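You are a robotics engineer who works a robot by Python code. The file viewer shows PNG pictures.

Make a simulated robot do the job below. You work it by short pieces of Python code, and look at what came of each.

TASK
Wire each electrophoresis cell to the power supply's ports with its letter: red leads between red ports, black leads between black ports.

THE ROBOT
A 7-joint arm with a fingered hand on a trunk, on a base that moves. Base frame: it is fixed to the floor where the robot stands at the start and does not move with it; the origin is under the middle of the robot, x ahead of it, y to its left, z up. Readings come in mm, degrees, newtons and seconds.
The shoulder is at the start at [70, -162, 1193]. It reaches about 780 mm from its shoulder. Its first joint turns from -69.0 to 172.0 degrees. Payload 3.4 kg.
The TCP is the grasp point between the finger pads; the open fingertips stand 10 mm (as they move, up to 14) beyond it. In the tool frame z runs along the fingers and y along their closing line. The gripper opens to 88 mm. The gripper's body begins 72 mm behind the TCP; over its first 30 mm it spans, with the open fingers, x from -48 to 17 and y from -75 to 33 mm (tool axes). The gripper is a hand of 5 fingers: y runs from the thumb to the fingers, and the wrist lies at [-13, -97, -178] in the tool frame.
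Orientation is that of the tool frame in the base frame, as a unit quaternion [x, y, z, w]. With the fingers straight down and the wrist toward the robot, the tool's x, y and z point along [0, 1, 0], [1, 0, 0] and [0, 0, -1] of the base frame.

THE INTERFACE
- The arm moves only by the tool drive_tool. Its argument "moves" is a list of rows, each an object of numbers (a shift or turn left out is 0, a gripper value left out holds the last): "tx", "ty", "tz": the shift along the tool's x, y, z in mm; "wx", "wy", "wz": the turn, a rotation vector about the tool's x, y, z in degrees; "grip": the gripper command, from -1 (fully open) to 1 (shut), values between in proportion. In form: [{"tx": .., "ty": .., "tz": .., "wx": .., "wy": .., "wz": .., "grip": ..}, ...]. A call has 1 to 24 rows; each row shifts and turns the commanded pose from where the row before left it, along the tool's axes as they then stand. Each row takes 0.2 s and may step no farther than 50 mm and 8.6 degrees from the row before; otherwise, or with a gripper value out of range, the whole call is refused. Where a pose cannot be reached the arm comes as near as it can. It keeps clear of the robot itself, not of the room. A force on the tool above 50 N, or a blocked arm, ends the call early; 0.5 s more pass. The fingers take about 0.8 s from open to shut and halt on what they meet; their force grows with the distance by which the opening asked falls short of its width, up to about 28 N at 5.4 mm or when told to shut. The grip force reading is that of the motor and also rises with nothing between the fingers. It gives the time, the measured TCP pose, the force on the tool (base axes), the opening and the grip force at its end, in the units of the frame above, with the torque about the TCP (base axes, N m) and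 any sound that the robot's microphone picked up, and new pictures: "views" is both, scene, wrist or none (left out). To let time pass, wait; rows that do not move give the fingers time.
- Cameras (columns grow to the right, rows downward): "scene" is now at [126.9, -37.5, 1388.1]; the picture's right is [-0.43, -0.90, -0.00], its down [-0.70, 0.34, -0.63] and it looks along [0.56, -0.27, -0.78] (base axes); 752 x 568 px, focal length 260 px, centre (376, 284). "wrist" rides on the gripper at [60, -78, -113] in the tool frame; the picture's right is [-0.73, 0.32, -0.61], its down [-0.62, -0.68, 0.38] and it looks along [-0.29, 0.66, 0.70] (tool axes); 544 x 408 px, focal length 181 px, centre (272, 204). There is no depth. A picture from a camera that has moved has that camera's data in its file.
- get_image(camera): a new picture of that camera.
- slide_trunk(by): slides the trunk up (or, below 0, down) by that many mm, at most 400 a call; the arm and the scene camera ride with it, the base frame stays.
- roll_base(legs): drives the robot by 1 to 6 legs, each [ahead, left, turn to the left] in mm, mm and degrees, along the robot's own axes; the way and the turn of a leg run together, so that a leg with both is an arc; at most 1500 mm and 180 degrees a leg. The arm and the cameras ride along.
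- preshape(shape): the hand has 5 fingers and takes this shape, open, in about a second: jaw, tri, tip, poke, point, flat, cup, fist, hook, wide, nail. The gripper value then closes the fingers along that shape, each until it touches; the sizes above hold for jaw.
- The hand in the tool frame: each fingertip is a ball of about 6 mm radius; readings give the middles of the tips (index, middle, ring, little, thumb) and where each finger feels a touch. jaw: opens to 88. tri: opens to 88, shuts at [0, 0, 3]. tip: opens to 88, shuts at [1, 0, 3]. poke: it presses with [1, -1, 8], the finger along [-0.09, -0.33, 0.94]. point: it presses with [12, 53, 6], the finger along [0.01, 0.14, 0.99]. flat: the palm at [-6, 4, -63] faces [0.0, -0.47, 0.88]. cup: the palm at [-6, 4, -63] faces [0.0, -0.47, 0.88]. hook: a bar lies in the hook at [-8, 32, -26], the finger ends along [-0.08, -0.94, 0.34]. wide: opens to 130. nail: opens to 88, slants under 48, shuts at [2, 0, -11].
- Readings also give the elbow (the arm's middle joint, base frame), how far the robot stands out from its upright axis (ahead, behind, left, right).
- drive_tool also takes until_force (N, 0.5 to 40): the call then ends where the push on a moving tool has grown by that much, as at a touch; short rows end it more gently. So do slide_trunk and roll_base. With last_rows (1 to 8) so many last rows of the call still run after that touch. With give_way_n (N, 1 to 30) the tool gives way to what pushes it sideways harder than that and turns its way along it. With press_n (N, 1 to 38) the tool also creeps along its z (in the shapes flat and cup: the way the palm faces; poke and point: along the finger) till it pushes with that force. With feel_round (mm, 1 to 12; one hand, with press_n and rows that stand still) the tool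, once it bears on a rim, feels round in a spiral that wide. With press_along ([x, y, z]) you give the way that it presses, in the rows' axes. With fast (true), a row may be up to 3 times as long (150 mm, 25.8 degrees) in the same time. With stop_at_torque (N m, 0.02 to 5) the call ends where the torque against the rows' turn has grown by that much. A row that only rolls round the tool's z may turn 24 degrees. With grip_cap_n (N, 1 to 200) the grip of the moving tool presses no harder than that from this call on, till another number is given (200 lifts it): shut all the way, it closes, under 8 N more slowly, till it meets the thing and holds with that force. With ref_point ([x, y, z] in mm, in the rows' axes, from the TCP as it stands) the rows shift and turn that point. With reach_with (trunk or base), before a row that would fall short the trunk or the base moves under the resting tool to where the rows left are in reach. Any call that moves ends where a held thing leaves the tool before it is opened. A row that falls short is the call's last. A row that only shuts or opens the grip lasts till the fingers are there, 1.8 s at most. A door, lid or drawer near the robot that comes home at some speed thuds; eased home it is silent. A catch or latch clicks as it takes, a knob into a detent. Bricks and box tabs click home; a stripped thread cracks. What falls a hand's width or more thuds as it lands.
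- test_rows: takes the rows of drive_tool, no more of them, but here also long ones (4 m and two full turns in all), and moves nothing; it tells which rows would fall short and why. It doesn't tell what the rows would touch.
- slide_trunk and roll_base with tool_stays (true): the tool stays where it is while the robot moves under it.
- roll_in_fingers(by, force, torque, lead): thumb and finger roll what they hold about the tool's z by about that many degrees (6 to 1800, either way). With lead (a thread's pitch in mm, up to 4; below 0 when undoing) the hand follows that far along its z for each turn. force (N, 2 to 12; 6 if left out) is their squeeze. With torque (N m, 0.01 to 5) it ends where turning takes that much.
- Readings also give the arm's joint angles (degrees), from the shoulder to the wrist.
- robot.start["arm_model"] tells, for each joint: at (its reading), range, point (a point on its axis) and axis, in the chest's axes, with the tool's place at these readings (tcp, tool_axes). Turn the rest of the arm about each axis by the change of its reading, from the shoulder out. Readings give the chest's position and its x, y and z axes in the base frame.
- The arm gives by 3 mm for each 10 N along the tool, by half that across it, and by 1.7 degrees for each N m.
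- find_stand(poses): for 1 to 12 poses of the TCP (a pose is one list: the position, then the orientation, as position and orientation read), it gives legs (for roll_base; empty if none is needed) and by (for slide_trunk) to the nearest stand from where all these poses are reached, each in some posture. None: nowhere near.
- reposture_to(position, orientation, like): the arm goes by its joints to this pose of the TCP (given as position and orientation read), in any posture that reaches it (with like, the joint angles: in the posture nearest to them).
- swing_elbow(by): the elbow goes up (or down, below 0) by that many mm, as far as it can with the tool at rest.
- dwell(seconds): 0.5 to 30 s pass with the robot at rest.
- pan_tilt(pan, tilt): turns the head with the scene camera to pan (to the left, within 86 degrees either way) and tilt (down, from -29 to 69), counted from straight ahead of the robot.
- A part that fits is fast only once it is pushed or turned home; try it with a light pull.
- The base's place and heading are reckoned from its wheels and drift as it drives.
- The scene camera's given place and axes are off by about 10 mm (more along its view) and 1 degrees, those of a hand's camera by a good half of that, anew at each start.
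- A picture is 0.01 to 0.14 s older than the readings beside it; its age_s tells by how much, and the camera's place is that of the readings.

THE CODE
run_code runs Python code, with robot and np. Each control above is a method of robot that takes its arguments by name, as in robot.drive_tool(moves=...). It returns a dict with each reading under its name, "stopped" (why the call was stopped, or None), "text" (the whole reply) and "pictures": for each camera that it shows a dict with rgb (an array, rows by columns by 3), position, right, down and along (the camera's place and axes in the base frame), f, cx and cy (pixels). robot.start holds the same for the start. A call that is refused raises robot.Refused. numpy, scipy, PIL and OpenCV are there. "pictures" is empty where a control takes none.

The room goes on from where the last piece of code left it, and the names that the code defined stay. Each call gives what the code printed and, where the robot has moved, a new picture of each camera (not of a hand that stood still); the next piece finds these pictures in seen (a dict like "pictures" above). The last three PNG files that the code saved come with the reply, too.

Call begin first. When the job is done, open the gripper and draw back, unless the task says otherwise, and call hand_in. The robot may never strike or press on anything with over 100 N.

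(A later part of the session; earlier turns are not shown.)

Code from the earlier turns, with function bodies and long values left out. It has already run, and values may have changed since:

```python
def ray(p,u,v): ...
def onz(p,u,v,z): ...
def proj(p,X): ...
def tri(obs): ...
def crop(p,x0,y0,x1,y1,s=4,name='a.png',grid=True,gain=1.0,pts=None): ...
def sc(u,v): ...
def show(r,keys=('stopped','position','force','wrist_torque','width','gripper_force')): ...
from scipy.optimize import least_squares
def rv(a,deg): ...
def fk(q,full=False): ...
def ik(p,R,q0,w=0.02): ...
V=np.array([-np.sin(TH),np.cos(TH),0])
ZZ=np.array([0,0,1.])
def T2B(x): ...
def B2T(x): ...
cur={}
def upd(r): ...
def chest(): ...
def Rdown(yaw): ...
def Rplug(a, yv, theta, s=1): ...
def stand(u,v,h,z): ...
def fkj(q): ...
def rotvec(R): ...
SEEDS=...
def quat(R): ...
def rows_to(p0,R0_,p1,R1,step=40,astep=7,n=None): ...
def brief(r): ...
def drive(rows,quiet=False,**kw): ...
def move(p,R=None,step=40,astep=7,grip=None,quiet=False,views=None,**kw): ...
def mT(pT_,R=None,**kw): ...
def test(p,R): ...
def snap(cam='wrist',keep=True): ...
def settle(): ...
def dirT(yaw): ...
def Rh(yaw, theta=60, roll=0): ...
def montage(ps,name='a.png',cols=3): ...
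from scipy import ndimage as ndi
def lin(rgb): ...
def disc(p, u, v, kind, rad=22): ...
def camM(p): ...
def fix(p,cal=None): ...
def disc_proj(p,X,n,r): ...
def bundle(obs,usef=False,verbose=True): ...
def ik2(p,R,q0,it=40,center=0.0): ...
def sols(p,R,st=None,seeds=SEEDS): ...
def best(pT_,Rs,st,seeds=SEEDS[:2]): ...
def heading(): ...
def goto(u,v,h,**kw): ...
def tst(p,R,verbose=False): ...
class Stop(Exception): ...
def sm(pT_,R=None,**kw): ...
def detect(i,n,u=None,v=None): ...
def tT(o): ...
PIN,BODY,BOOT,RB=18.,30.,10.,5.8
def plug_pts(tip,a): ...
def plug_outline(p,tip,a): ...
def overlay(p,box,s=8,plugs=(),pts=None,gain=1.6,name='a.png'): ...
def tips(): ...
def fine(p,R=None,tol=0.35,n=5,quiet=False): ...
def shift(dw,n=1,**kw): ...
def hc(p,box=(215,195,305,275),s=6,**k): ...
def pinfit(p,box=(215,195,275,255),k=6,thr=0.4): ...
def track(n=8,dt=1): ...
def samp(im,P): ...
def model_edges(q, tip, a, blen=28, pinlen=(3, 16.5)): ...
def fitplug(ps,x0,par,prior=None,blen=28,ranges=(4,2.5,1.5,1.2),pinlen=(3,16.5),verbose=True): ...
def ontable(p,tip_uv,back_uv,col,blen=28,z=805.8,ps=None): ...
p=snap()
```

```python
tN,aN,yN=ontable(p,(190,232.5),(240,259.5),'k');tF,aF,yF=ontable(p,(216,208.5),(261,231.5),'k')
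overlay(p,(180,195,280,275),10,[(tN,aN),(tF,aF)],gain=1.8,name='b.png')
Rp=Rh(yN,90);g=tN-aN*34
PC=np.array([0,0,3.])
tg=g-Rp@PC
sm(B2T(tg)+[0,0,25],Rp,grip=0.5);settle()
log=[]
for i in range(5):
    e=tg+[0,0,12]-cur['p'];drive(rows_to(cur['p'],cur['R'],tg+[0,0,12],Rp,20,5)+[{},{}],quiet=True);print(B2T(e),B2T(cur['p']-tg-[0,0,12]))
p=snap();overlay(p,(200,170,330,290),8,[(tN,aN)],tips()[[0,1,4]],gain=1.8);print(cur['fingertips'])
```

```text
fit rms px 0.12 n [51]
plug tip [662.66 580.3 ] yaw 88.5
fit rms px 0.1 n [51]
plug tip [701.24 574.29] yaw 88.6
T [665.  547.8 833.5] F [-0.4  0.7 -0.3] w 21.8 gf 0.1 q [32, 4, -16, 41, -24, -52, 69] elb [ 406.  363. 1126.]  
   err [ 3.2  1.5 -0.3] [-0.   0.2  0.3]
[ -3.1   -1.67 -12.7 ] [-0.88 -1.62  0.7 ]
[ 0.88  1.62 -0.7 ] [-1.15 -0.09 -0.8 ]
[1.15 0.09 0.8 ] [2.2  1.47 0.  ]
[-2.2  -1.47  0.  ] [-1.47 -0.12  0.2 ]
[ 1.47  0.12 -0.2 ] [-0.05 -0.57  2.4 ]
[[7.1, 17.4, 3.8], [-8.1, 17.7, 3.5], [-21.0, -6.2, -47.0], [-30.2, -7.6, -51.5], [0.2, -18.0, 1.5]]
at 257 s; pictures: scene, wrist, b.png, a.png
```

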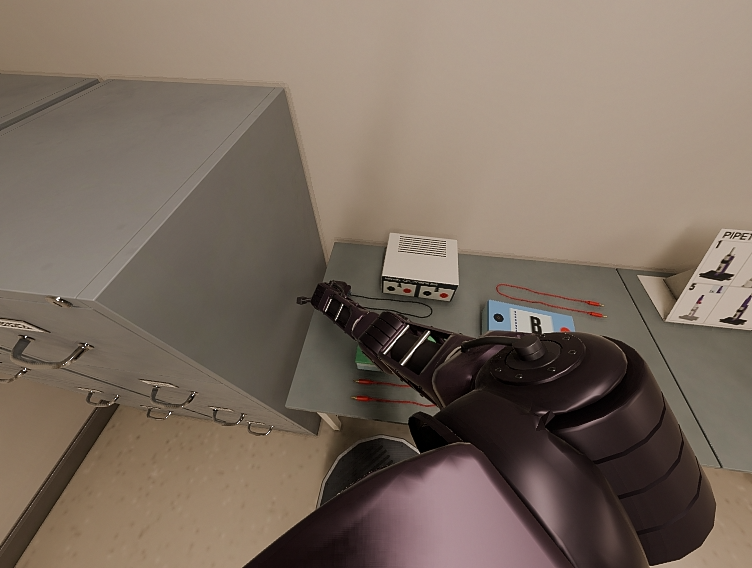

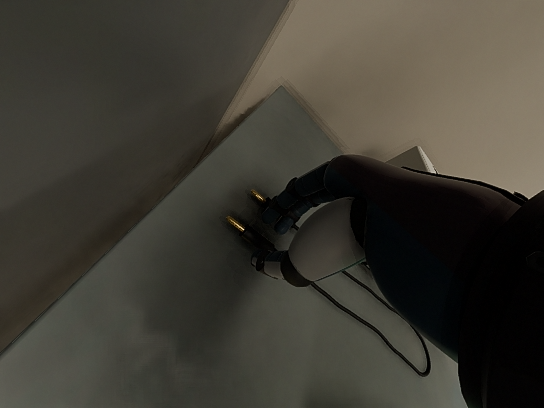

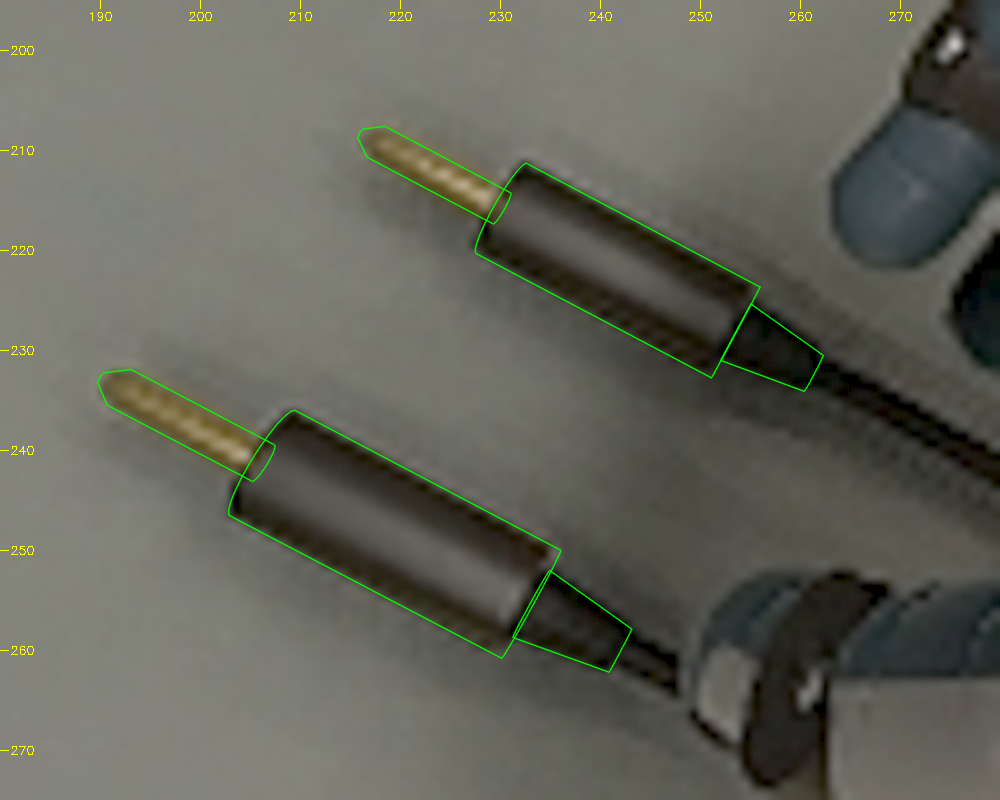

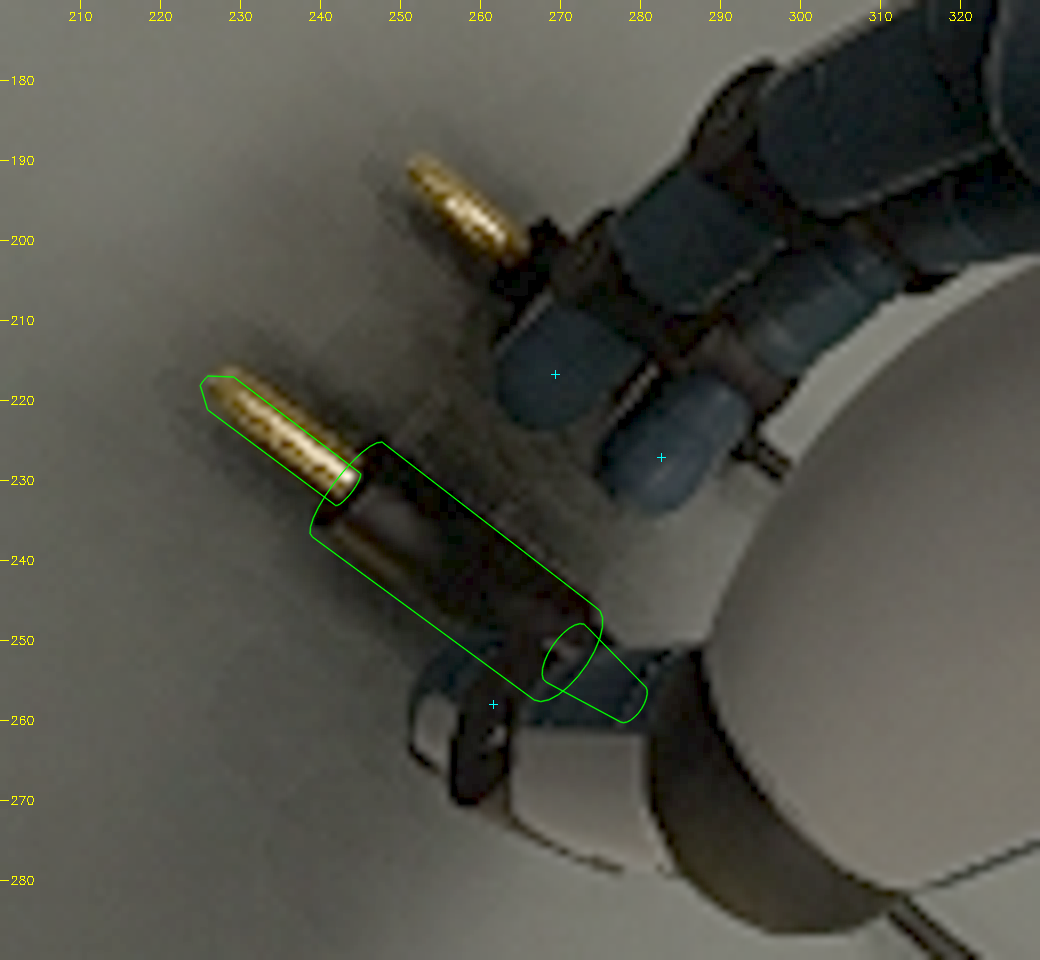

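```python
r=shift([0,0,-17],17,until_force=2.0);print(cur['fingertips'],B2T(tg))
r=drive([{'grip':0.65},{}],grip_cap_n=6)
r=drive([{'grip':1},{},{}],grip_cap_n=6);print(cur['fingertips']);print([B2T(t) for t in tips()[[0,1,4]]])
ims=[hc(snap(),(215,190,305,270),pts=tips()[[0,1,4]])]
r=shift([0,0,10],2);settle();print(cur['fingertips'])
ims.append(hc(snap(),(215,190,305,270),pts=tips()[[0,1,4]]))
montage(ims,cols=2)
```

```text
T [663.  546.6 810.1] F [ 0.3 -0.3  1.1] w 21.7 gf 0.1 q [36, 2, -17, 26, -29, -43, 77] elb [ 413.  384. 1140.] stopped in row 15: the force on the tool changed by as much as was asked; the commanded pose now lies on the row's line, as far along as the tool got ['touch: [-, -, -, -, [2.4, -19.9, 9.8]]', "stopped in row 15: the force on the tool changed by as much as was asked; the commanded pose now lies on the row's line, as far along as the tool got"]
[[7.1, 17.4, 3.8], [-8.1, 17.7, 3.5], [-21.0, -6.2, -47.0], [-30.2, -7.6, -51.5], [0.2, -18.0, 1.5]] [661.78 546.31 808.8 ]
T [663.  546.6 809.7] F [-0.2 -0.3  0.5] w 15.6 gf 4.8 q [36, 2, -17, 26, -29, -43, 77] elb [ 413.  384. 1140.]  ['touch: [[7.1, 7.1, 3.8], [-7.6, 6.7, 2.7], -, -, [0.3, -5.1, 2.0]]']
T [663.1 546.6 810. ] F [ 0.2 -0.3  0.7] w 13.1 gf 6.0 q [36, 2, -17, 26, -29, -43, 77] elb [ 413.  384. 1140.]  ['touch: [[7.4, 5.8, 3.2], [-6.9, 7.1, 3.2], -, -, [1.0, -5.9, 3.9]]']
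[[6.0, 10.5, 3.6], [-6.4, 10.9, 2.5], [-21.0, -4.9, -55.0], [-31.4, -5.0, -58.9], [1.7, -9.2, 0.6]]
[array([673.78, 552.34, 806.5 ]), array([673.84, 539.93, 807.53]), array([653.95, 548.54, 809.36])]
T [662.  544.8 820.8] F [-0.3 -1.   0.6] w 13.1 gf 5.9 q [33, 3, -16, 35, -26, -48, 72] elb [ 407.  368. 1131.]  ['touch: [[6.8, 6.0, 3.2], [-7.7, 6.8, 3.2], -, -, [0.8, -4.5, 3.1]]']
[[6.0, 10.5, 3.6], [-6.4, 10.9, 2.5], [-21.0, -4.9, -55.0], [-31.4, -5.0, -58.9], [0.6, -10.6, 0.5]]
at 264 s; pictures: scene, wrist, a.png
```

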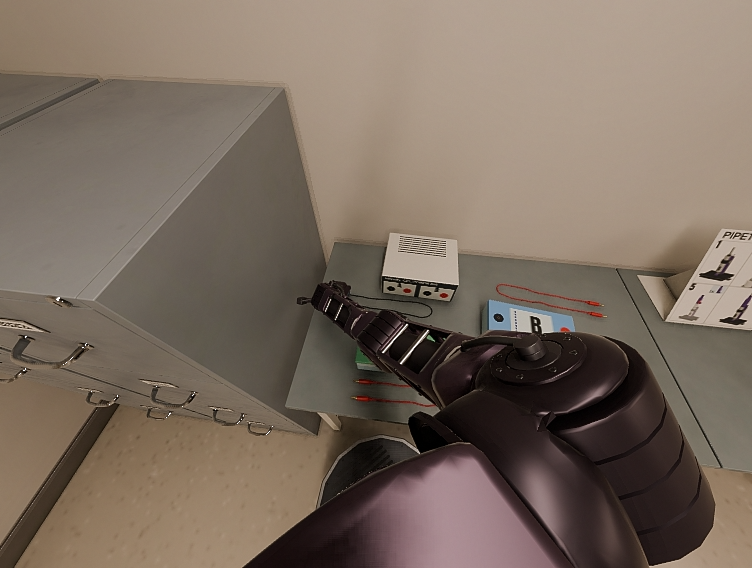

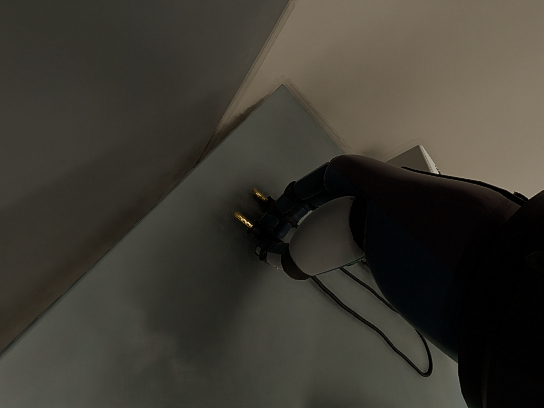

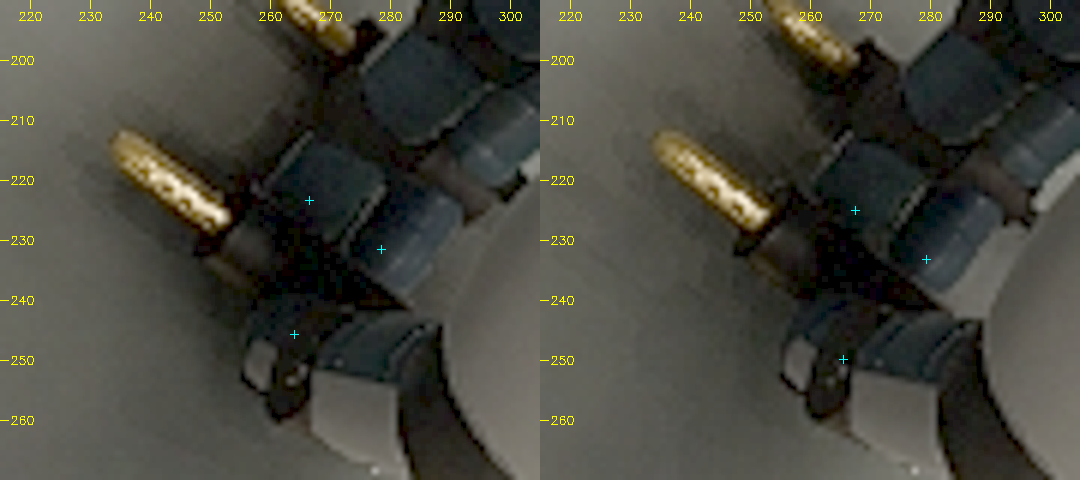

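```python
def track(n=8,dt=1,box=(220,206,270,245)):
    out=[]
    for i in range(n):
        r=upd(robot.dwell(seconds=dt));t,b,a_=pinfit(snap(keep=False),box);out.append(np.r_[t,a_,r['gripper_force'],r['width']])
        if r['width']<1: break
    print(np.array(out).T.round(1));print(r.get('touch'))
track(10)
drive([{'grip':1},{},{}],grip_cap_n=12);track(10)
```

```text
[[234.9 234.9 234.7 234.7 234.7 234.7 234.  234.1 234.3 234.6]
 [212.8 212.8 212.7 212.6 212.7 212.7 213.3 214.  213.9 212.6]
 [ 40.2  40.1  40.   40.2  40.   40.   39.   38.5  38.7  40.5]
 [  6.2   5.8   6.    6.1   5.9   6.4   6.4   5.6   5.8   5.9]
 [ 13.   13.   12.2  12.2  12.2  12.2  11.9  11.   10.3  10. ]]
[[6.6, 6.8, 3.8], [-7.5, 6.7, 4.4], None, None, [2.0, -4.9, 2.8]]
T [662.  544.7 820.7] F [-0.2 -0.2 -0.3] w 9.9 gf 11.8 q [33, 4, -16, 35, -26, -48, 72] elb [ 407.  369. 1126.]  ['touch: [[7.0, 6.8, 3.7], [-7.0, 7.3, 4.0], -, -, [0.7, -3.7, 3.0]]']
[[233.2 233.3 233.  233.  233.  233.8 233.7 233.7 233.5 233.4]
 [213.6 213.7 213.  213.  213.  211.7 212.2 212.2 213.8 213.8]
 [ 37.4  37.5  38.1  38.3  38.1  41.   40.5  40.4  39.   38.8]
 [ 11.9  11.8  11.7  11.9  11.8  12.9  11.7  12.2  11.8  11.9]
 [  8.8   8.8   8.6   8.6   8.6   9.    9.    9.    9.2   8.2]]
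[[7.9, 6.0, 5.2], [-6.3, 6.0, 3.4], None, None, [1.4, -5.2, 2.4]]
at 284 s; pictures: scene, wrist
```

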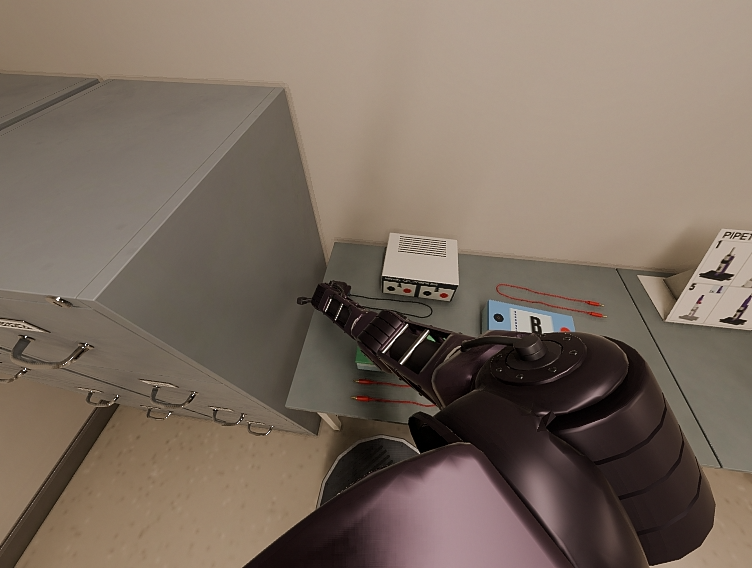

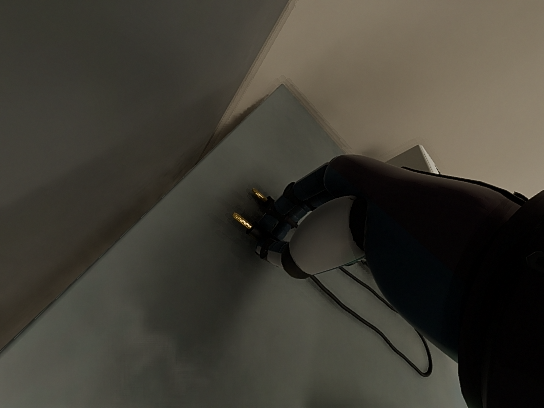

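```python
def probe_steps(d,n):
    for i in range(n):
        p0=cur['p'].copy();t=cur['R'].T@T2B(d)
        r=drive([dict(tx=float(t[0]),ty=float(t[1]),tz=float(t[2])),{}],quiet=True)
        pp=snap(keep=False);t_,b,a_=pinfit(pp,(220,206,270,245))
        print(d,B2T(cur['p']-p0).round(1),B2T(cur['p']).round(1),t_.round(1),round(a_),r['width'],r['clock'])
probe_steps((0,0,0),2)
probe_steps((-0.5,0,0),6)
probe_steps((0.5,0,0),6)
probe_steps((0,0,0.5),4)
probe_steps((0,0,-0.5),4)
print(r.get('touch'))
```

```text
(0, 0, 0) [0. 0. 0.] [662.  544.7 820.7] [232.4 213.8] 38 8.0 284.9
(0, 0, 0) [0. 0. 0.] [662.  544.7 820.7] [232.4 213.8] 39 8.0 285.4
(-0.5, 0, 0) [ 0.8  1.7 -1.2] [662.8 546.3 819.5] [232.4 213.8] 39 8.0 285.9
(-0.5, 0, 0) [-1.8 -0.5 -0.3] [660.9 545.8 819.2] [232.5 213.9] 38 8.0 286.5
(-0.5, 0, 0) [ 0.4  0.1 -0.9] [661.3 545.9 818.3] [232.7 212.8] 40 8.2 287.0
(-0.5, 0, 0) [-0.1 -0.3 -0.2] [661.2 545.6 818.1] [233.  212.9] 40 8.2 287.5
(-0.5, 0, 0) [-0.8  1.5 -0.4] [660.4 547.1 817.7] [233.1 213. ] 40 8.2 288.0
(-0.5, 0, 0) [-1.2 -0.9  0.7] [659.2 546.2 818.4] [233.1 212.9] 40 8.2 288.7
(0.5, 0, 0) [ 0.9 -0.2 -1.3] [660.1 546.  817.1] [233.1 212.8] 40 8.2 289.4
(0.5, 0, 0) [ 0.2 -0.2  0.5] [660.3 545.7 817.6] [232.8 213.1] 39 8.2 290.0
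(0.5, 0, 0) [-0.1 -0.  -0.1] [660.2 545.7 817.5] [232.7 213.1] 39 8.2 290.4
(0.5, 0, 0) [ 1.2 -0.9  2.2] [661.4 544.8 819.7] [232.7 213. ] 39 8.2 291.1
(0.5, 0, 0) [0.  0.  0.1] [661.4 544.8 819.8] [232.7 213. ] 39 8.2 291.5
(0.5, 0, 0) [-0.1  0.  -0.1] [661.3 544.9 819.7] [232.7 213.1] 39 8.2 292.0
(0, 0, 0.5) [0.7 0.9 0.6] [662.  545.7 820.3] [232.7 213. ] 39 8.2 292.7
(0, 0, 0.5) [-0.   0.1  0. ] [661.9 545.8 820.3] [232.7 213. ] 39 8.2 293.3
(0, 0, 0.5) [-0.7  0.2  0.5] [661.3 546.1 820.8] [232.3 213.2] 39 8.3 293.9
(0, 0, 0.5) [ 0.1 -0.4  0.2] [661.3 545.7 821. ] [232.3 213.3] 39 8.3 294.3
(0, 0, -0.5) [1.1 0.7 0.4] [662.4 546.4 821.4] [232.3 213.2] 39 8.3 295.0
(0, 0, -0.5) [-1.1 -1.7 -0.7] [661.3 544.7 820.7] [232.4 213.3] 39 8.3 295.5
(0, 0, -0.5) [ 0.6  1.5 -1.6] [662.  546.2 819.1] [232.4 213.3] 39 8.3 296.1
(0, 0, -0.5) [0.4 0.8 0.7] [662.4 547.  819.8] [232.4 213.4] 39 8.3 296.5
[[6.8, 6.0, 3.2], [-7.7, 6.8, 3.2], None, None, [0.8, -4.5, 3.1]]
at 297 s; pictures: scene, wrist
```

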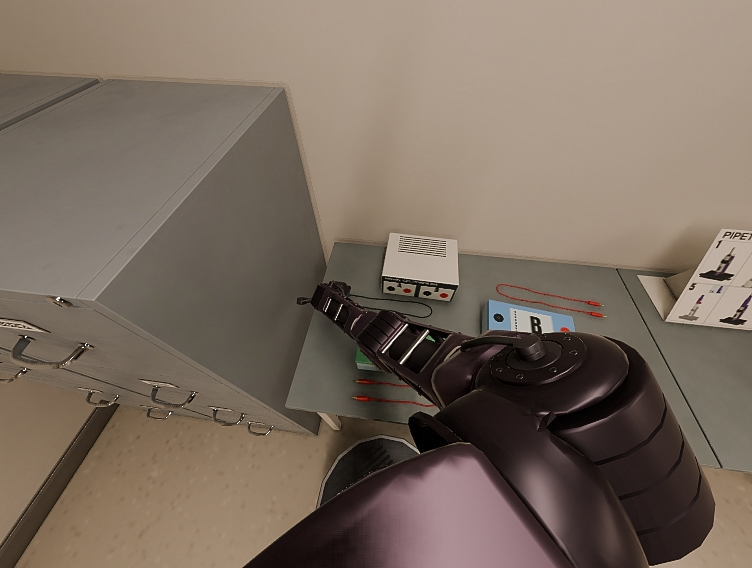

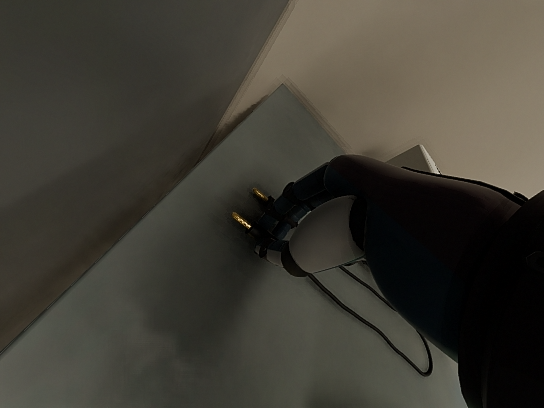

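```python
st=chest()
for dz in (0,-100,-200):
    s_=(st[0]+[0,0,dz],st[1])
    print('dz',dz)
    for n,pT_ in (('Ak',(510,420,895)),('Ar',(510,235,895))):
        for ps_ in (30,60,90,120,150):
            print(n,ps_,best(pT_,[(0,Rplug(-ZZ,dirT(ps_),90))],s_,SEEDS[:3]))
    for n,pT_ in (('PAk',(700,373,841)),('PAk up',(640,373,880)),('PAr',(700,319,841))):
        for ro in (-15,-35,-50):
            print(n,ro,best(pT_,[(0,Rh(-2,90,ro))],s_,SEEDS[:3]))
```

```text
dz 0
Ak 30 (-1, None, None, None)
Ak 60 (10.0, 0, array([ -10.,    3.,  -28.,   70., -106.,  -68.,   33.]), array([ 240.,  225., 1064.]))
Ak 90 (29.0, 0, array([ -16.,   22.,  -35.,   79., -116.,  -52.,   49.]), array([ 283.,  135., 1085.]))
Ak 120 (27.0, 0, array([  -5.,   42.,  -58.,   76., -129.,  -54.,   75.]), array([ 383.,  104., 1127.]))
Ak 150 (16.0, 0, array([  3.,  44., -55.,  58.,   7.,  65., -67.]), array([ 414.,  122., 1135.]))
Ar 30 (5.0, 0, array([ -21.,   -0.,   -3.,   78., -104.,  -72.,   35.]), array([ 196.,  195., 1074.]))
Ar 60 (21.0, 0, array([ -33.,   15.,  -12.,   83., -114.,  -60.,   51.]), array([ 205.,  101., 1106.]))
Ar 90 (20.0, 0, array([ -36.,   33.,  -22.,   77., -131.,  -61.,   75.]), array([ 267.,   41., 1143.]))
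Ar 120 (11.0, 0, array([-33.,  29.,   2.,  61., -10.,  70., -61.]), array([ 270.,   52., 1133.]))
Ar 150 (-1, None, None, None)
PAk -15 (-1, None, None, None)
PAk -35 (20.0, 0, array([  57.,   42., -110.,   45.,  -79.,   44.,  -43.]), array([ 536.,  245., 1229.]))
PAk -50 (21.0, 0, array([  52.,   47., -106.,   46.,  -58.,   33.,  -64.]), array([ 531.,  213., 1224.]))
PAk up -15 (-1, None, None, None)
PAk up -35 (34.0, 0, array([  62.,   55., -111.,   78., -101.,   47.,  -14.]), array([ 547.,  187., 1270.]))
PAk up -50 (39.0, 0, array([  57.,   60., -108.,   79.,  -93.,   29.,  -27.]), array([ 537.,  153., 1268.]))
PAr -15 (12.0, 0, array([ 44.,   4.,  73.,  39., -70., -68.,  98.]), array([ 456.,  361., 1159.]))
PAr -35 (25.0, 0, array([  55.,   49., -110.,   50.,  -79.,   42.,  -46.]), array([ 537.,  205., 1237.]))
PAr -50 (22.0, 0, array([  48.,   53., -104.,   47.,  -54.,   33.,  -72.]), array([ 527.,  179., 1228.]))
dz -100
Ak 30 (-1, None, None, None)
Ak 60 (15.0, 0, array([-18.,   7., -28., 101., -96., -64.,   9.]), array([224., 184., 971.]))
Ak 90 (35.0, 0, array([-25.,  28., -30., 109., -98., -44.,  24.]), array([ 280.,   86., 1009.]))
Ak 120 (38.0, 0, array([ -17.,   54.,  -44.,  106., -118.,  -41.,   61.]), array([ 391.,   47., 1077.]))
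Ak 150 (32.0, 0, array([ -6.,  61., -47.,  91.,  14.,  49., -67.]), array([ 436.,   57., 1103.]))
Ar 30 (9.0, 0, array([-30.,   1.,  -5., 108., -96., -70.,  13.]), array([167., 159., 991.]))
Ar 60 (21.0, 0, array([ -45.,   19.,   -9.,  112., -101.,  -56.,   31.]), array([ 188.,   51., 1045.]))
Ar 90 (15.0, 0, array([ -51.,   47.,  -19.,  107., -113.,  -60.,   58.]), array([ 295.,  -17., 1116.]))
Ar 120 (17.0, 0, array([-49.,  22.,  25.,  93., -26.,  58., -40.]), array([ 200.,   24., 1068.]))
Ar 150 (2.0, 0, array([-41.,  59., -10.,  74.,  -1.,  79., -58.]), array([ 372.,   -4., 1131.]))
PAk -15 (0.0, 0, array([  74.,   -8.,  116.,   62., -114.,  -55.,   90.]), array([ 469.,  458., 1176.]))
PAk -35 (28.0, 0, array([  73.,   56., -113.,   72.,  -90.,   53.,  -28.]), array([ 557.,  189., 1204.]))
PAk -50 (39.0, 0, array([  67.,   63., -108.,   74.,  -79.,   39.,  -41.]), array([ 547.,  154., 1198.]))
PAk up -15 (-1, None, None, None)
PAk up -35 (23.0, 0, array([  79.,   65., -115.,   96., -100.,   58.,  -11.]), array([ 552.,  149., 1231.]))
PAk up -50 (38.0, 0, array([  71.,   72., -109.,   97.,  -97.,   42.,  -20.]), array([ 534.,  109., 1225.]))
PAr -15 (3.0, 0, array([  75.,   -5.,  117.,   69., -110.,  -51.,   79.]), array([ 481.,  446., 1178.]))
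PAr -35 (29.0, 0, array([  70.,   64., -111.,   76.,  -91.,   52.,  -32.]), array([ 548.,  149., 1209.]))
PAr -50 (40.0, 0, array([  64.,   69., -107.,   75.,  -75.,   38.,  -50.]), array([ 535.,  120., 1205.]))
dz -200
Ak 30 (-1, None, None, None)
Ak 60 (-1, None, None, None)
Ak 90 (-1, None, None, None)
Ak 120 (15.0, 0, array([-24.,  67., -35., 129., -95., -38.,  42.]), array([ 420.,   19., 1038.]))
Ak 150 (30.0, 0, array([-33.,  52.,   2., 114., -26.,  40., -24.]), array([364.,  15., 996.]))
Ar 30 (-1, None, None, None)
Ar 60 (8.0, 0, array([-53.,  22.,  -4., 136., -87., -54.,  11.]), array([177.,  23., 977.]))
Ar 90 (0.0, 0, array([-63.,  74., -23., 130., -95., -81.,  43.]), array([ 403.,  -19., 1106.]))
Ar 120 (14.0, 0, array([-52.,  13.,  44., 116., -42.,  57., -12.]), array([152.,  35., 975.]))
Ar 150 (4.0, 0, array([-57.,  43.,  34.,  98., -24.,  77., -27.]), array([ 283.,  -28., 1035.]))
PAk -15 (1.0, 0, array([  97.,   -7.,  131.,   78., -136.,  -49.,   90.]), array([ 480.,  468., 1189.]))
PAk -35 (17.0, 0, array([  92.,   64., -119.,   86.,  -88.,   64.,  -24.]), array([ 557.,  157., 1163.]))
PAk -50 (29.0, 0, array([  83.,   72., -110.,   88.,  -83.,   52.,  -34.]), array([ 540.,  116., 1148.]))
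PAk up -15 (-1, None, None, None)
PAk up -35 (12.0, 0, array([ 102.,   70., -123.,  106.,  -93.,   69.,  -11.]), array([ 544.,  123., 1182.]))
PAk up -50 (24.0, 0, array([  90.,   80., -111.,  108.,  -93.,   57.,  -19.]), array([ 519.,   78., 1162.]))
PAr -15 (4.0, 0, array([  96.,   -4.,  128.,   84., -130.,  -45.,   79.]), array([ 493.,  454., 1189.]))
PAr -35 (16.0, 0, array([  90.,   72., -117.,   89.,  -91.,   65.,  -29.]), array([ 540.,  114., 1160.]))
PAr -50 (29.0, 0, array([  82.,   79., -109.,   89.,  -82.,   52.,  -41.]), array([ 520.,   80., 1151.]))
at 297 s; pictures: none, as the robot has not moved
```

```python
Rc=Rplug(-ZZ,dirT(100),90)
try:
    sm((650,520,900),step=25)
    sm((600,470,960),Rplug(V-0.6*ZZ,dirT(20),90),step=25,astep=6)
    sm((530,425,1000),Rc,step=25,astep=6)
    settle()
except Stop: pass
p=snap();overlay(p,(200,180,320,280),8,pts=tips()[[0,1,4]],gain=1.8)
```

```text
T [649.4 518.9 898.9] F [-0.9  0.1 -0.8] w 8.3 gf 11.5 q [20, 8, -12, 74, -19, -70, 58] elb [ 383.  305. 1098.]  ['touch: [[7.6, 5.7, 4.5], [-6.6, 5.5, 4.1], -, -, [1.5, -5.3, 3.8]]']
   err [-0.6 -1.1 -1.1] [0. 0. 0.]
T [600.  469.7 959.7] F [-0.2 -0.5 -0.2] w 0.0 gf 8.1 q [12, -10, -3, 88, -60, -81, 31] elb [ 290.  349. 1082.] stopped in row 6: the held thing left the tool; the commanded pose is now the measured one ['heard: thud', 'stopped in row 6: the held thing left the tool; the commanded pose is now the measured one']
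   err [ 0.  -0.3 -0.3] [-0.   0.3 -0. ]
at 300 s; pictures: scene, wrist, a.png
```

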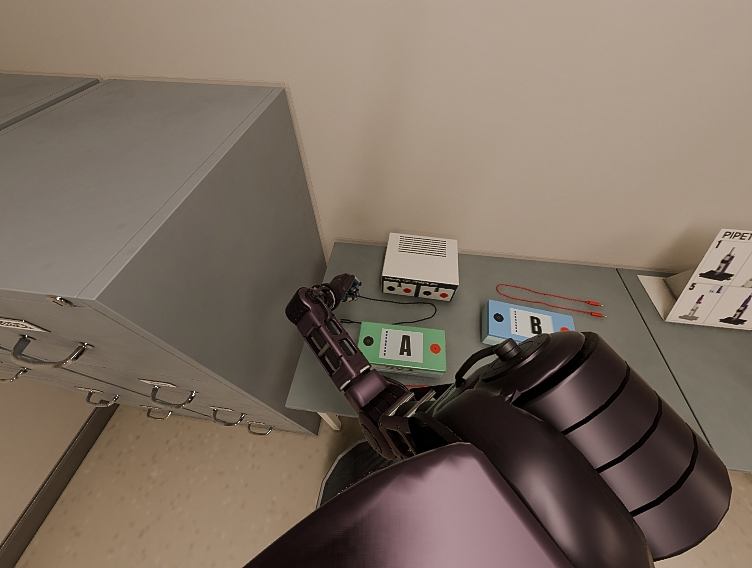

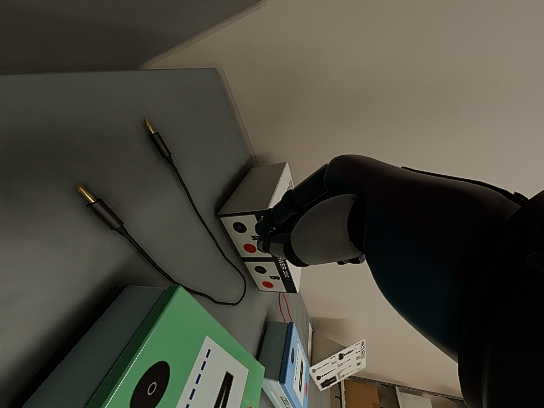

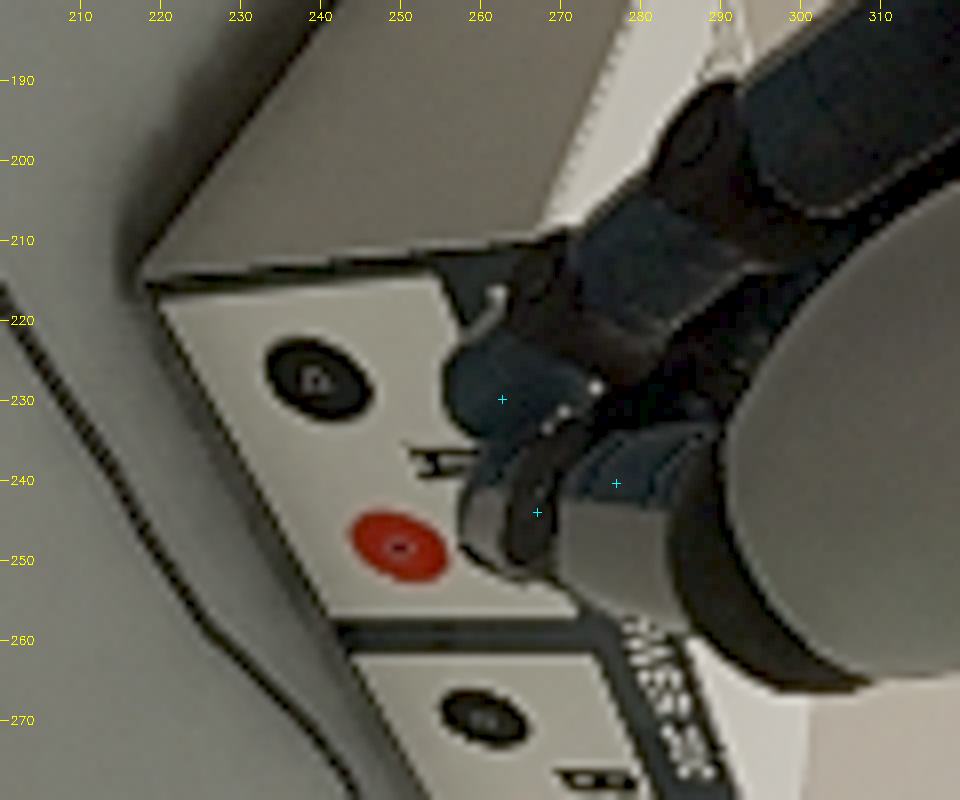

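```python
q=fix(p);print(B2T(onz(q,78,185,805.8)),B2T(onz(q,125,233,805.8)),B2T(onz(q,145,118,805.8)))
drive([{'grip':0.3},{}])
r=upd(robot.preshape(shape='nail'));drive([{'grip':0.45},{}])
sm((650,480,900),Rh(90,70));settle()
p=snap();crop(p,100,140,340,340,5,'a.png',gain=1.8)
```

```text
[601.78 541.5  805.8 ] [600.77 485.11 805.8 ] [704.49 572.98 805.8 ]
T [600.1 469.7 959.6] F [ 0.1 -0.2 -0. ] w 30.7 gf 0.1 q [12, -10, -3, 88, -60, -81, 31] elb [ 290.  349. 1082.]  
T [600.1 469.7 959.6] F [-0.  -0.1  0.2] w 24.8 gf 0.0 q [12, -10, -3, 88, -60, -81, 31] elb [ 290.  349. 1082.]  
T [650.5 480.  900.2] F [-0.8  0.2  0.3] w 24.8 gf 0.1 q [6, 13, 0, 87, -1, -54, 52] elb [ 350.  240. 1078.]  
   err [ 0.5 -0.   0.2] [0.3 0.1 0.1]
at 307 s; pictures: scene, wrist, a.png
```

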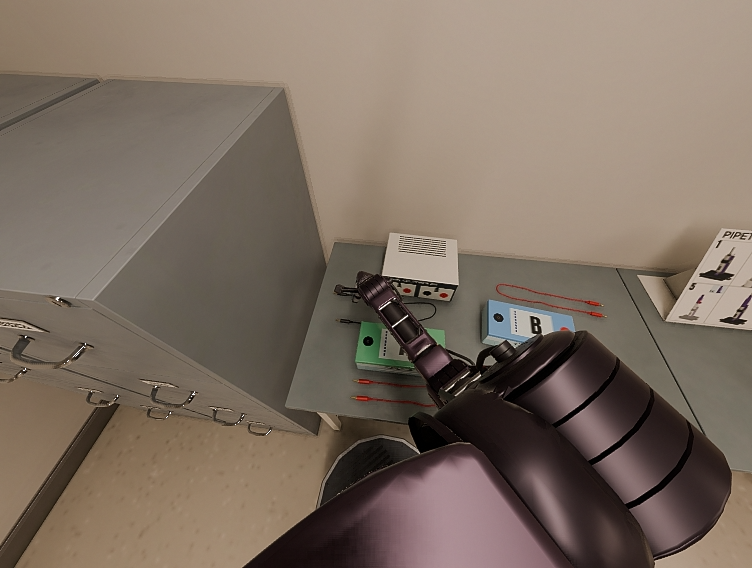

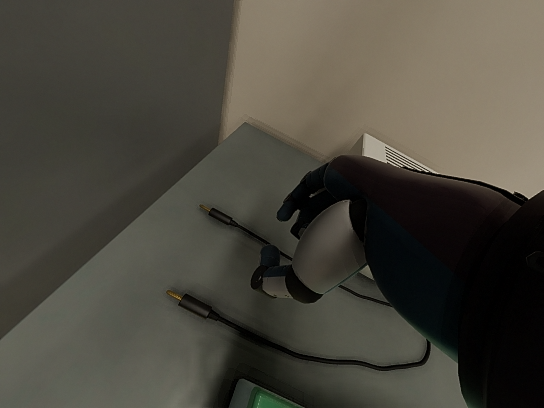

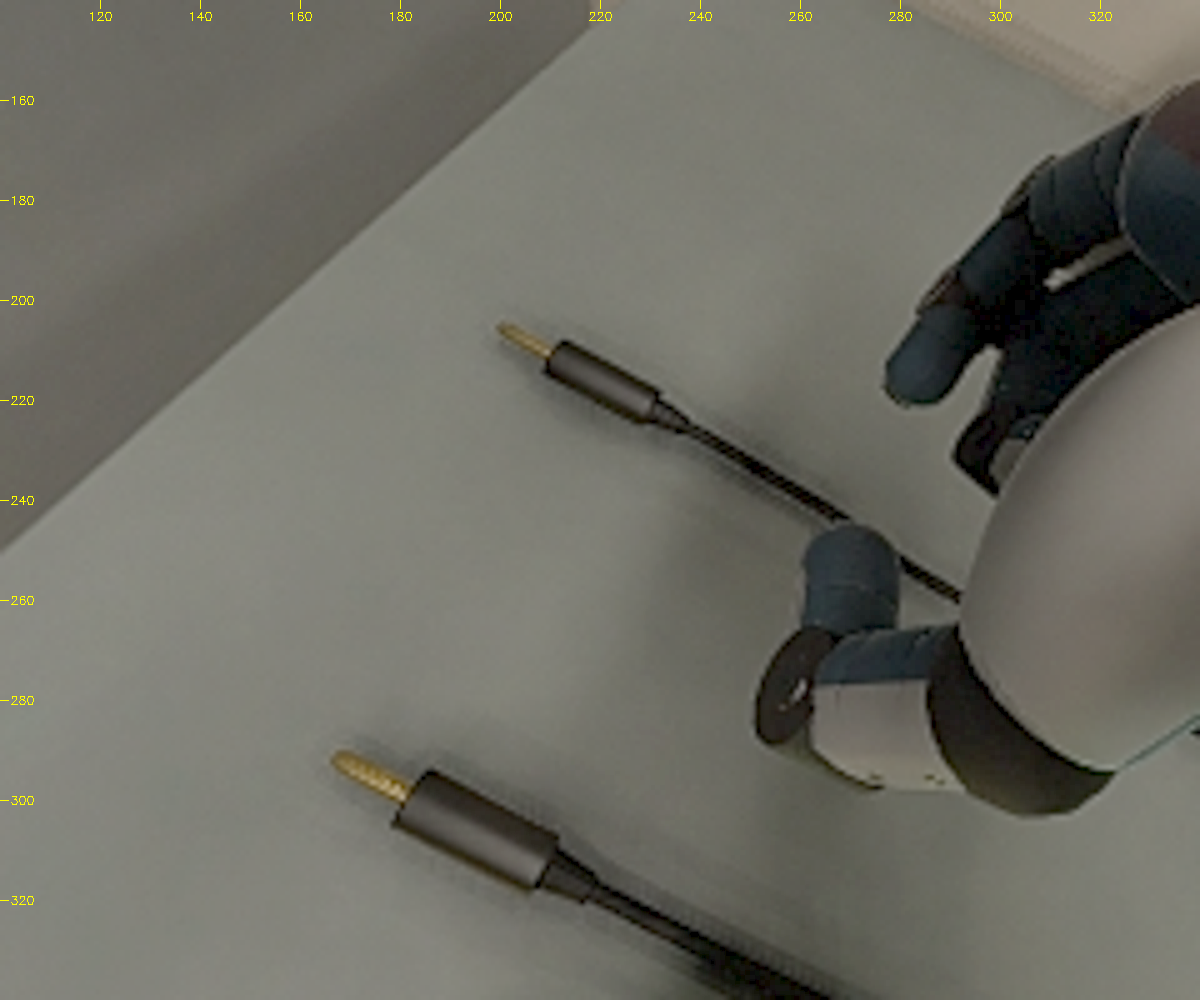

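```python
tN,aN,yN=ontable(p,(166,291.5),(218,318),'k');tF,aF,yF=ontable(p,(199,205),(237,225),'k')
PC=np.array([2.4,-0.4,-11.2])
def approach(tip,a,yaw,theta,back=35,h=12):
    Rp=Rh(yaw,theta);tg=tip-a*back-Rp@PC
    sm(B2T(tg)+[0,0,max(cur['p'][2]-tg[2],60)],Rp,grip=0.5,quiet=True)
    sm(B2T(tg)+[0,0,h+14],Rp,quiet=True);settle()
    sm(B2T(tg)+[0,0,h],Rp);settle()
    return tg,Rp
tg,Rp=approach(tN,aN,yN,88)
p=snap();overlay(p,(200,170,330,290),8,[(tN,aN)],tips()[[0,4]],gain=1.8);print(cur['fingertips'])
```

```text
fit rms px 0.21 n [51]
plug tip [602.17 542.22] yaw 89.2
fit rms px 0.1 n [51]
plug tip [705.38 573.2 ] yaw 87.9
T [604.2 506.7 804.9] F [0.6 0.3 1.1] w 23.6 gf 0.1 q [16, 9, -21, 62, -22, -56, 73] elb [ 365.  290. 1084.]  
   err [ 2.2  1.5 -1.6] [-0.2  0.2  0.3]
[[2.1, 16.5, -11.6], [-7.5, -3.4, -39.6], [-20.9, -5.9, -45.4], [-31.1, -6.9, -52.2], [1.4, -18.7, -11.6]]
at 310 s; pictures: scene, wrist, a.png
```

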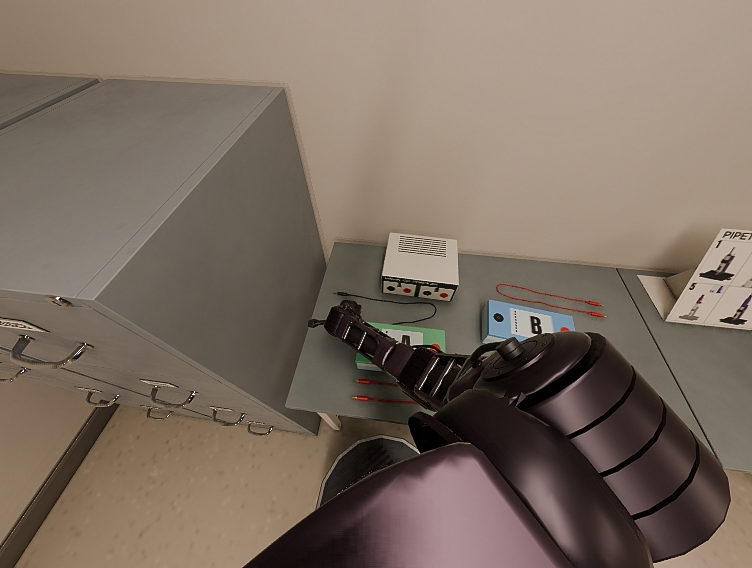

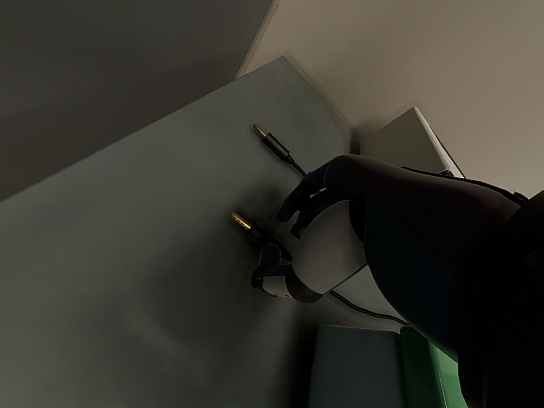

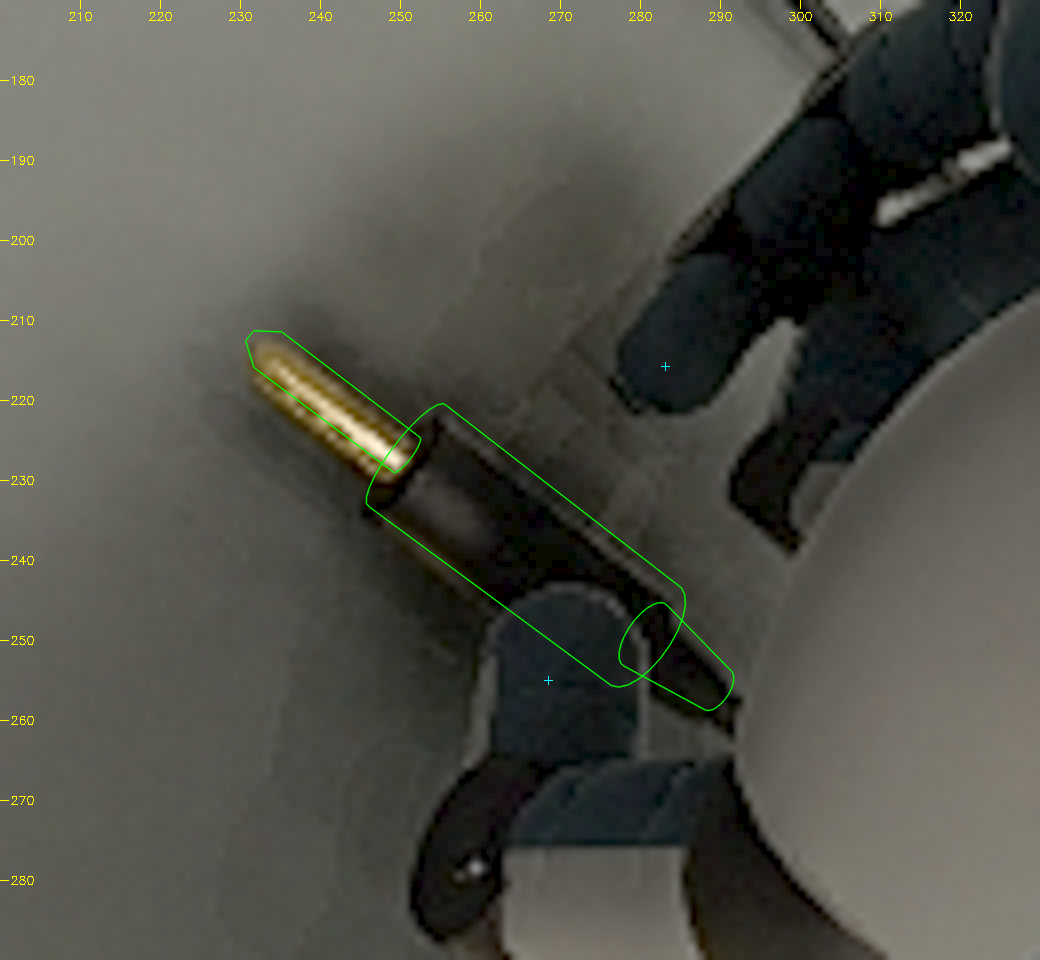

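```python
def pinch(cap=5,press=3,box=(215,190,305,270)):
    r=shift([0,0,-16],16,until_force=1.5,quiet=True);print('down',B2T(cur['p']),r['stopped'] and r['stopped'][:20],r.get('touch'))
    dn=(cur['R'].T@(-ZZ)).tolist()
    r=drive([{},{}],press_n=press,press_along=dn)
    r=drive([{'grip':1},{},{}],grip_cap_n=cap,press_n=press,press_along=dn);print(cur['fingertips'][0],cur['fingertips'][4])
    ims=[hc(snap(keep=False),box,pts=tips()[[0,4]])]
    r=shift([0,0,12],2,quiet=True);r=settle();brief(r);print(cur['fingertips'][0],cur['fingertips'][4])
    ims.append(hc(snap(keep=False),box,pts=tips()[[0,4]]))
    montage(ims,cols=2)
pinch()
drive([{'grip':1},{}],grip_cap_n=10);track(8,box=(220,200,270,245))
```

```text
down [604.36 508.31 795.9 ] stopped in row 14: t [[5.1, 14.1, -3.7], None, None, None, None]
T [608.  507.7 794.4] F [0.1 0.4 1.8] w 22.4 gf 0.0 q [17, 8, -21, 57, -23, -53, 75] elb [ 369.  300. 1088.]  ['touch: [[5.4, 13.5, -4.8], -, -, -, -]']
T [608.  507.2 794.1] F [0.4 0.1 2.5] w 8.9 gf 4.9 q [17, 8, -21, 57, -23, -53, 75] elb [ 369.  300. 1088.]  ['touch: [[3.3, 5.6, -8.9], -, -, -, [2.8, -7.7, -11.9]]']
[3.0, 8.4, -10.9] [2.2, -12.8, -12.3]
T [606.3 507.9 805.1] F [ 0.2 -0.1  0.2] w 6.7 gf 5.4 q [16, 9, -21, 61, -22, -56, 73] elb [ 366.  293. 1085.]  ['touch: [[3.6, 3.6, -10.2], -, -, -, [2.0, -8.3, -11.7]]']
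[2.5, 7.7, -9.5] [2.2, -12.8, -12.3]
T [606.3 508.  805.2] F [-0.2  0.1  0. ] w 6.8 gf 9.7 q [16, 9, -21, 61, -22, -56, 73] elb [ 366.  293. 1085.]  ['touch: [[2.2, 3.7, -11.6], -, -, -, [2.3, -8.3, -11.8]]']
[[239.9 239.9 239.8 239.8 239.8 239.8 239.9 239.8]
 [207.6 207.7 207.7 207.7 207.7 207.7 207.7 207.7]
 [ 37.4  37.5  37.4  37.3  37.6  37.4  37.5  37.5]
 [ 10.3   9.8   9.9  10.5  10.   10.3  10.3   9.7]
 [  6.5   6.5   6.5   6.5   6.5   6.5   6.5   6.5]]
[[2.6, 4.2, -11.0], None, None, None, [1.9, -7.8, -12.0]]
at 326 s; pictures: scene, wrist, a.png
```

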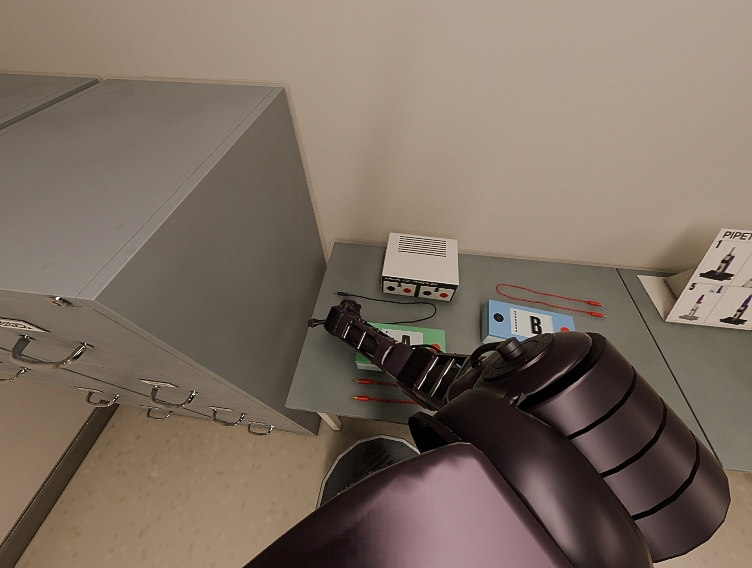

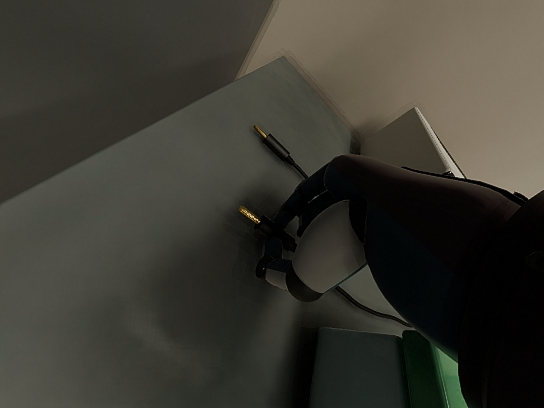

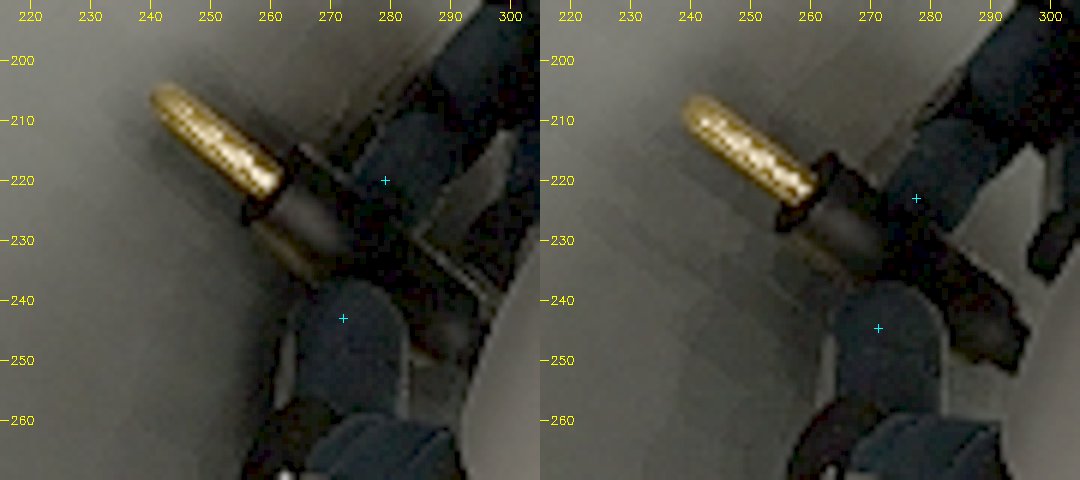

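```python
HELD={}
def inhand(p,col='k',x0=None,show=True,blen=10,name='a.png',sd_pitch=4):
    # x: pinch y, pinch z, distance of the tip, pitch (to +z), yaw (to +y)   (tool frame)
    if x0 is None: x0=HELD['x']
    c0=HELD['c']
    def part(x):
        a=np.array([np.cos(np.radians(x[3]))*np.cos(np.radians(x[4])),np.sin(np.radians(x[4])),np.sin(np.radians(x[3]))*np.cos(np.radians(x[4]))])
        return np.array([c0[0],x[0],x[1]])+a*x[2],a
    def par(x):
        t,a=part(x);return p['tp']+p['tR']@t,p['tR']@a
    par.col=col
    x0=np.array(x0,float)
    try:
        t2,b2,ang2=pinfit(p,HELD.get('box',(215,192,275,250)));q=fix(p)
        def f0(x):
            t,a=par(x);uv=proj(q,np.array([t,t-a*15]));d=uv[0]-uv[1]
            return np.r_[(uv[0]-t2)/.5,(np.degrees(np.arctan2(-d[1],-d[0]))-ang2)/2,(x-x0)/[1,1,3,5,5]]
        if np.linalg.norm(f0(x0)[:2])*.5<14: xs=least_squares(f0,x0).x
        else: xs=x0
    except Exception as e: xs=x0
    x=fitplug([p],xs,par,prior=lambda x:np.r_[(x[0]-c0[1])/1.0,(x[1]-c0[2])/0.8,(x[3]-x0[3])/sd_pitch,(x[4]-x0[4])/5],blen=blen,ranges=(2.5,1.5,1.2),verbose=show)
    HELD['x']=x;HELD['tip'],HELD['a']=part(x)
    if show:
        print('in hand',x,'tip',HELD['tip']);overlay(p,(205,180,315,270),9,[par(x)],gain=2,name=name)
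    return x
def touchc(n=4):
    T=[]
    for i in range(n):
        r=drive([{}],quiet=True);T.append((np.array(r['touch'][0])+r['touch'][4])/2)
    return np.mean(T,0)
HELD['c']=touchc();print(HELD['c'])
p=snap();inhand(p,x0=[HELD['c'][1],HELD['c'][2],32,2,0])
sm(B2T(cur['p'])+[15,0,40],step=15);settle()
p=snap();inhand(p,name='b.png')
```

```text
[  2.59  -1.99 -11.66]
fit rms px 0.11 n [28]
in hand [ -2.89 -10.54  32.    -3.44  -5.53] tip [ 34.38  -5.97 -12.45]
T [620.9 505.9 846.6] F [ 0.4 -1.3 -0.3] w 6.5 gf 10.3 q [16, 12, -21, 71, -16, -63, 68] elb [ 377.  278. 1088.]  ['touch: [[3.5, 4.5, -10.5], -, -, -, [1.4, -7.9, -11.5]]']
   err [-0.4 -2.   1.5] [-0.1  0.1  0. ]
fit rms px 0.1 n [33]
in hand [-1.9  -8.68 33.02 -5.34 -7.36] tip [ 35.2   -6.13 -11.73]
at 329 s; pictures: scene, wrist, a.png, b.png
```

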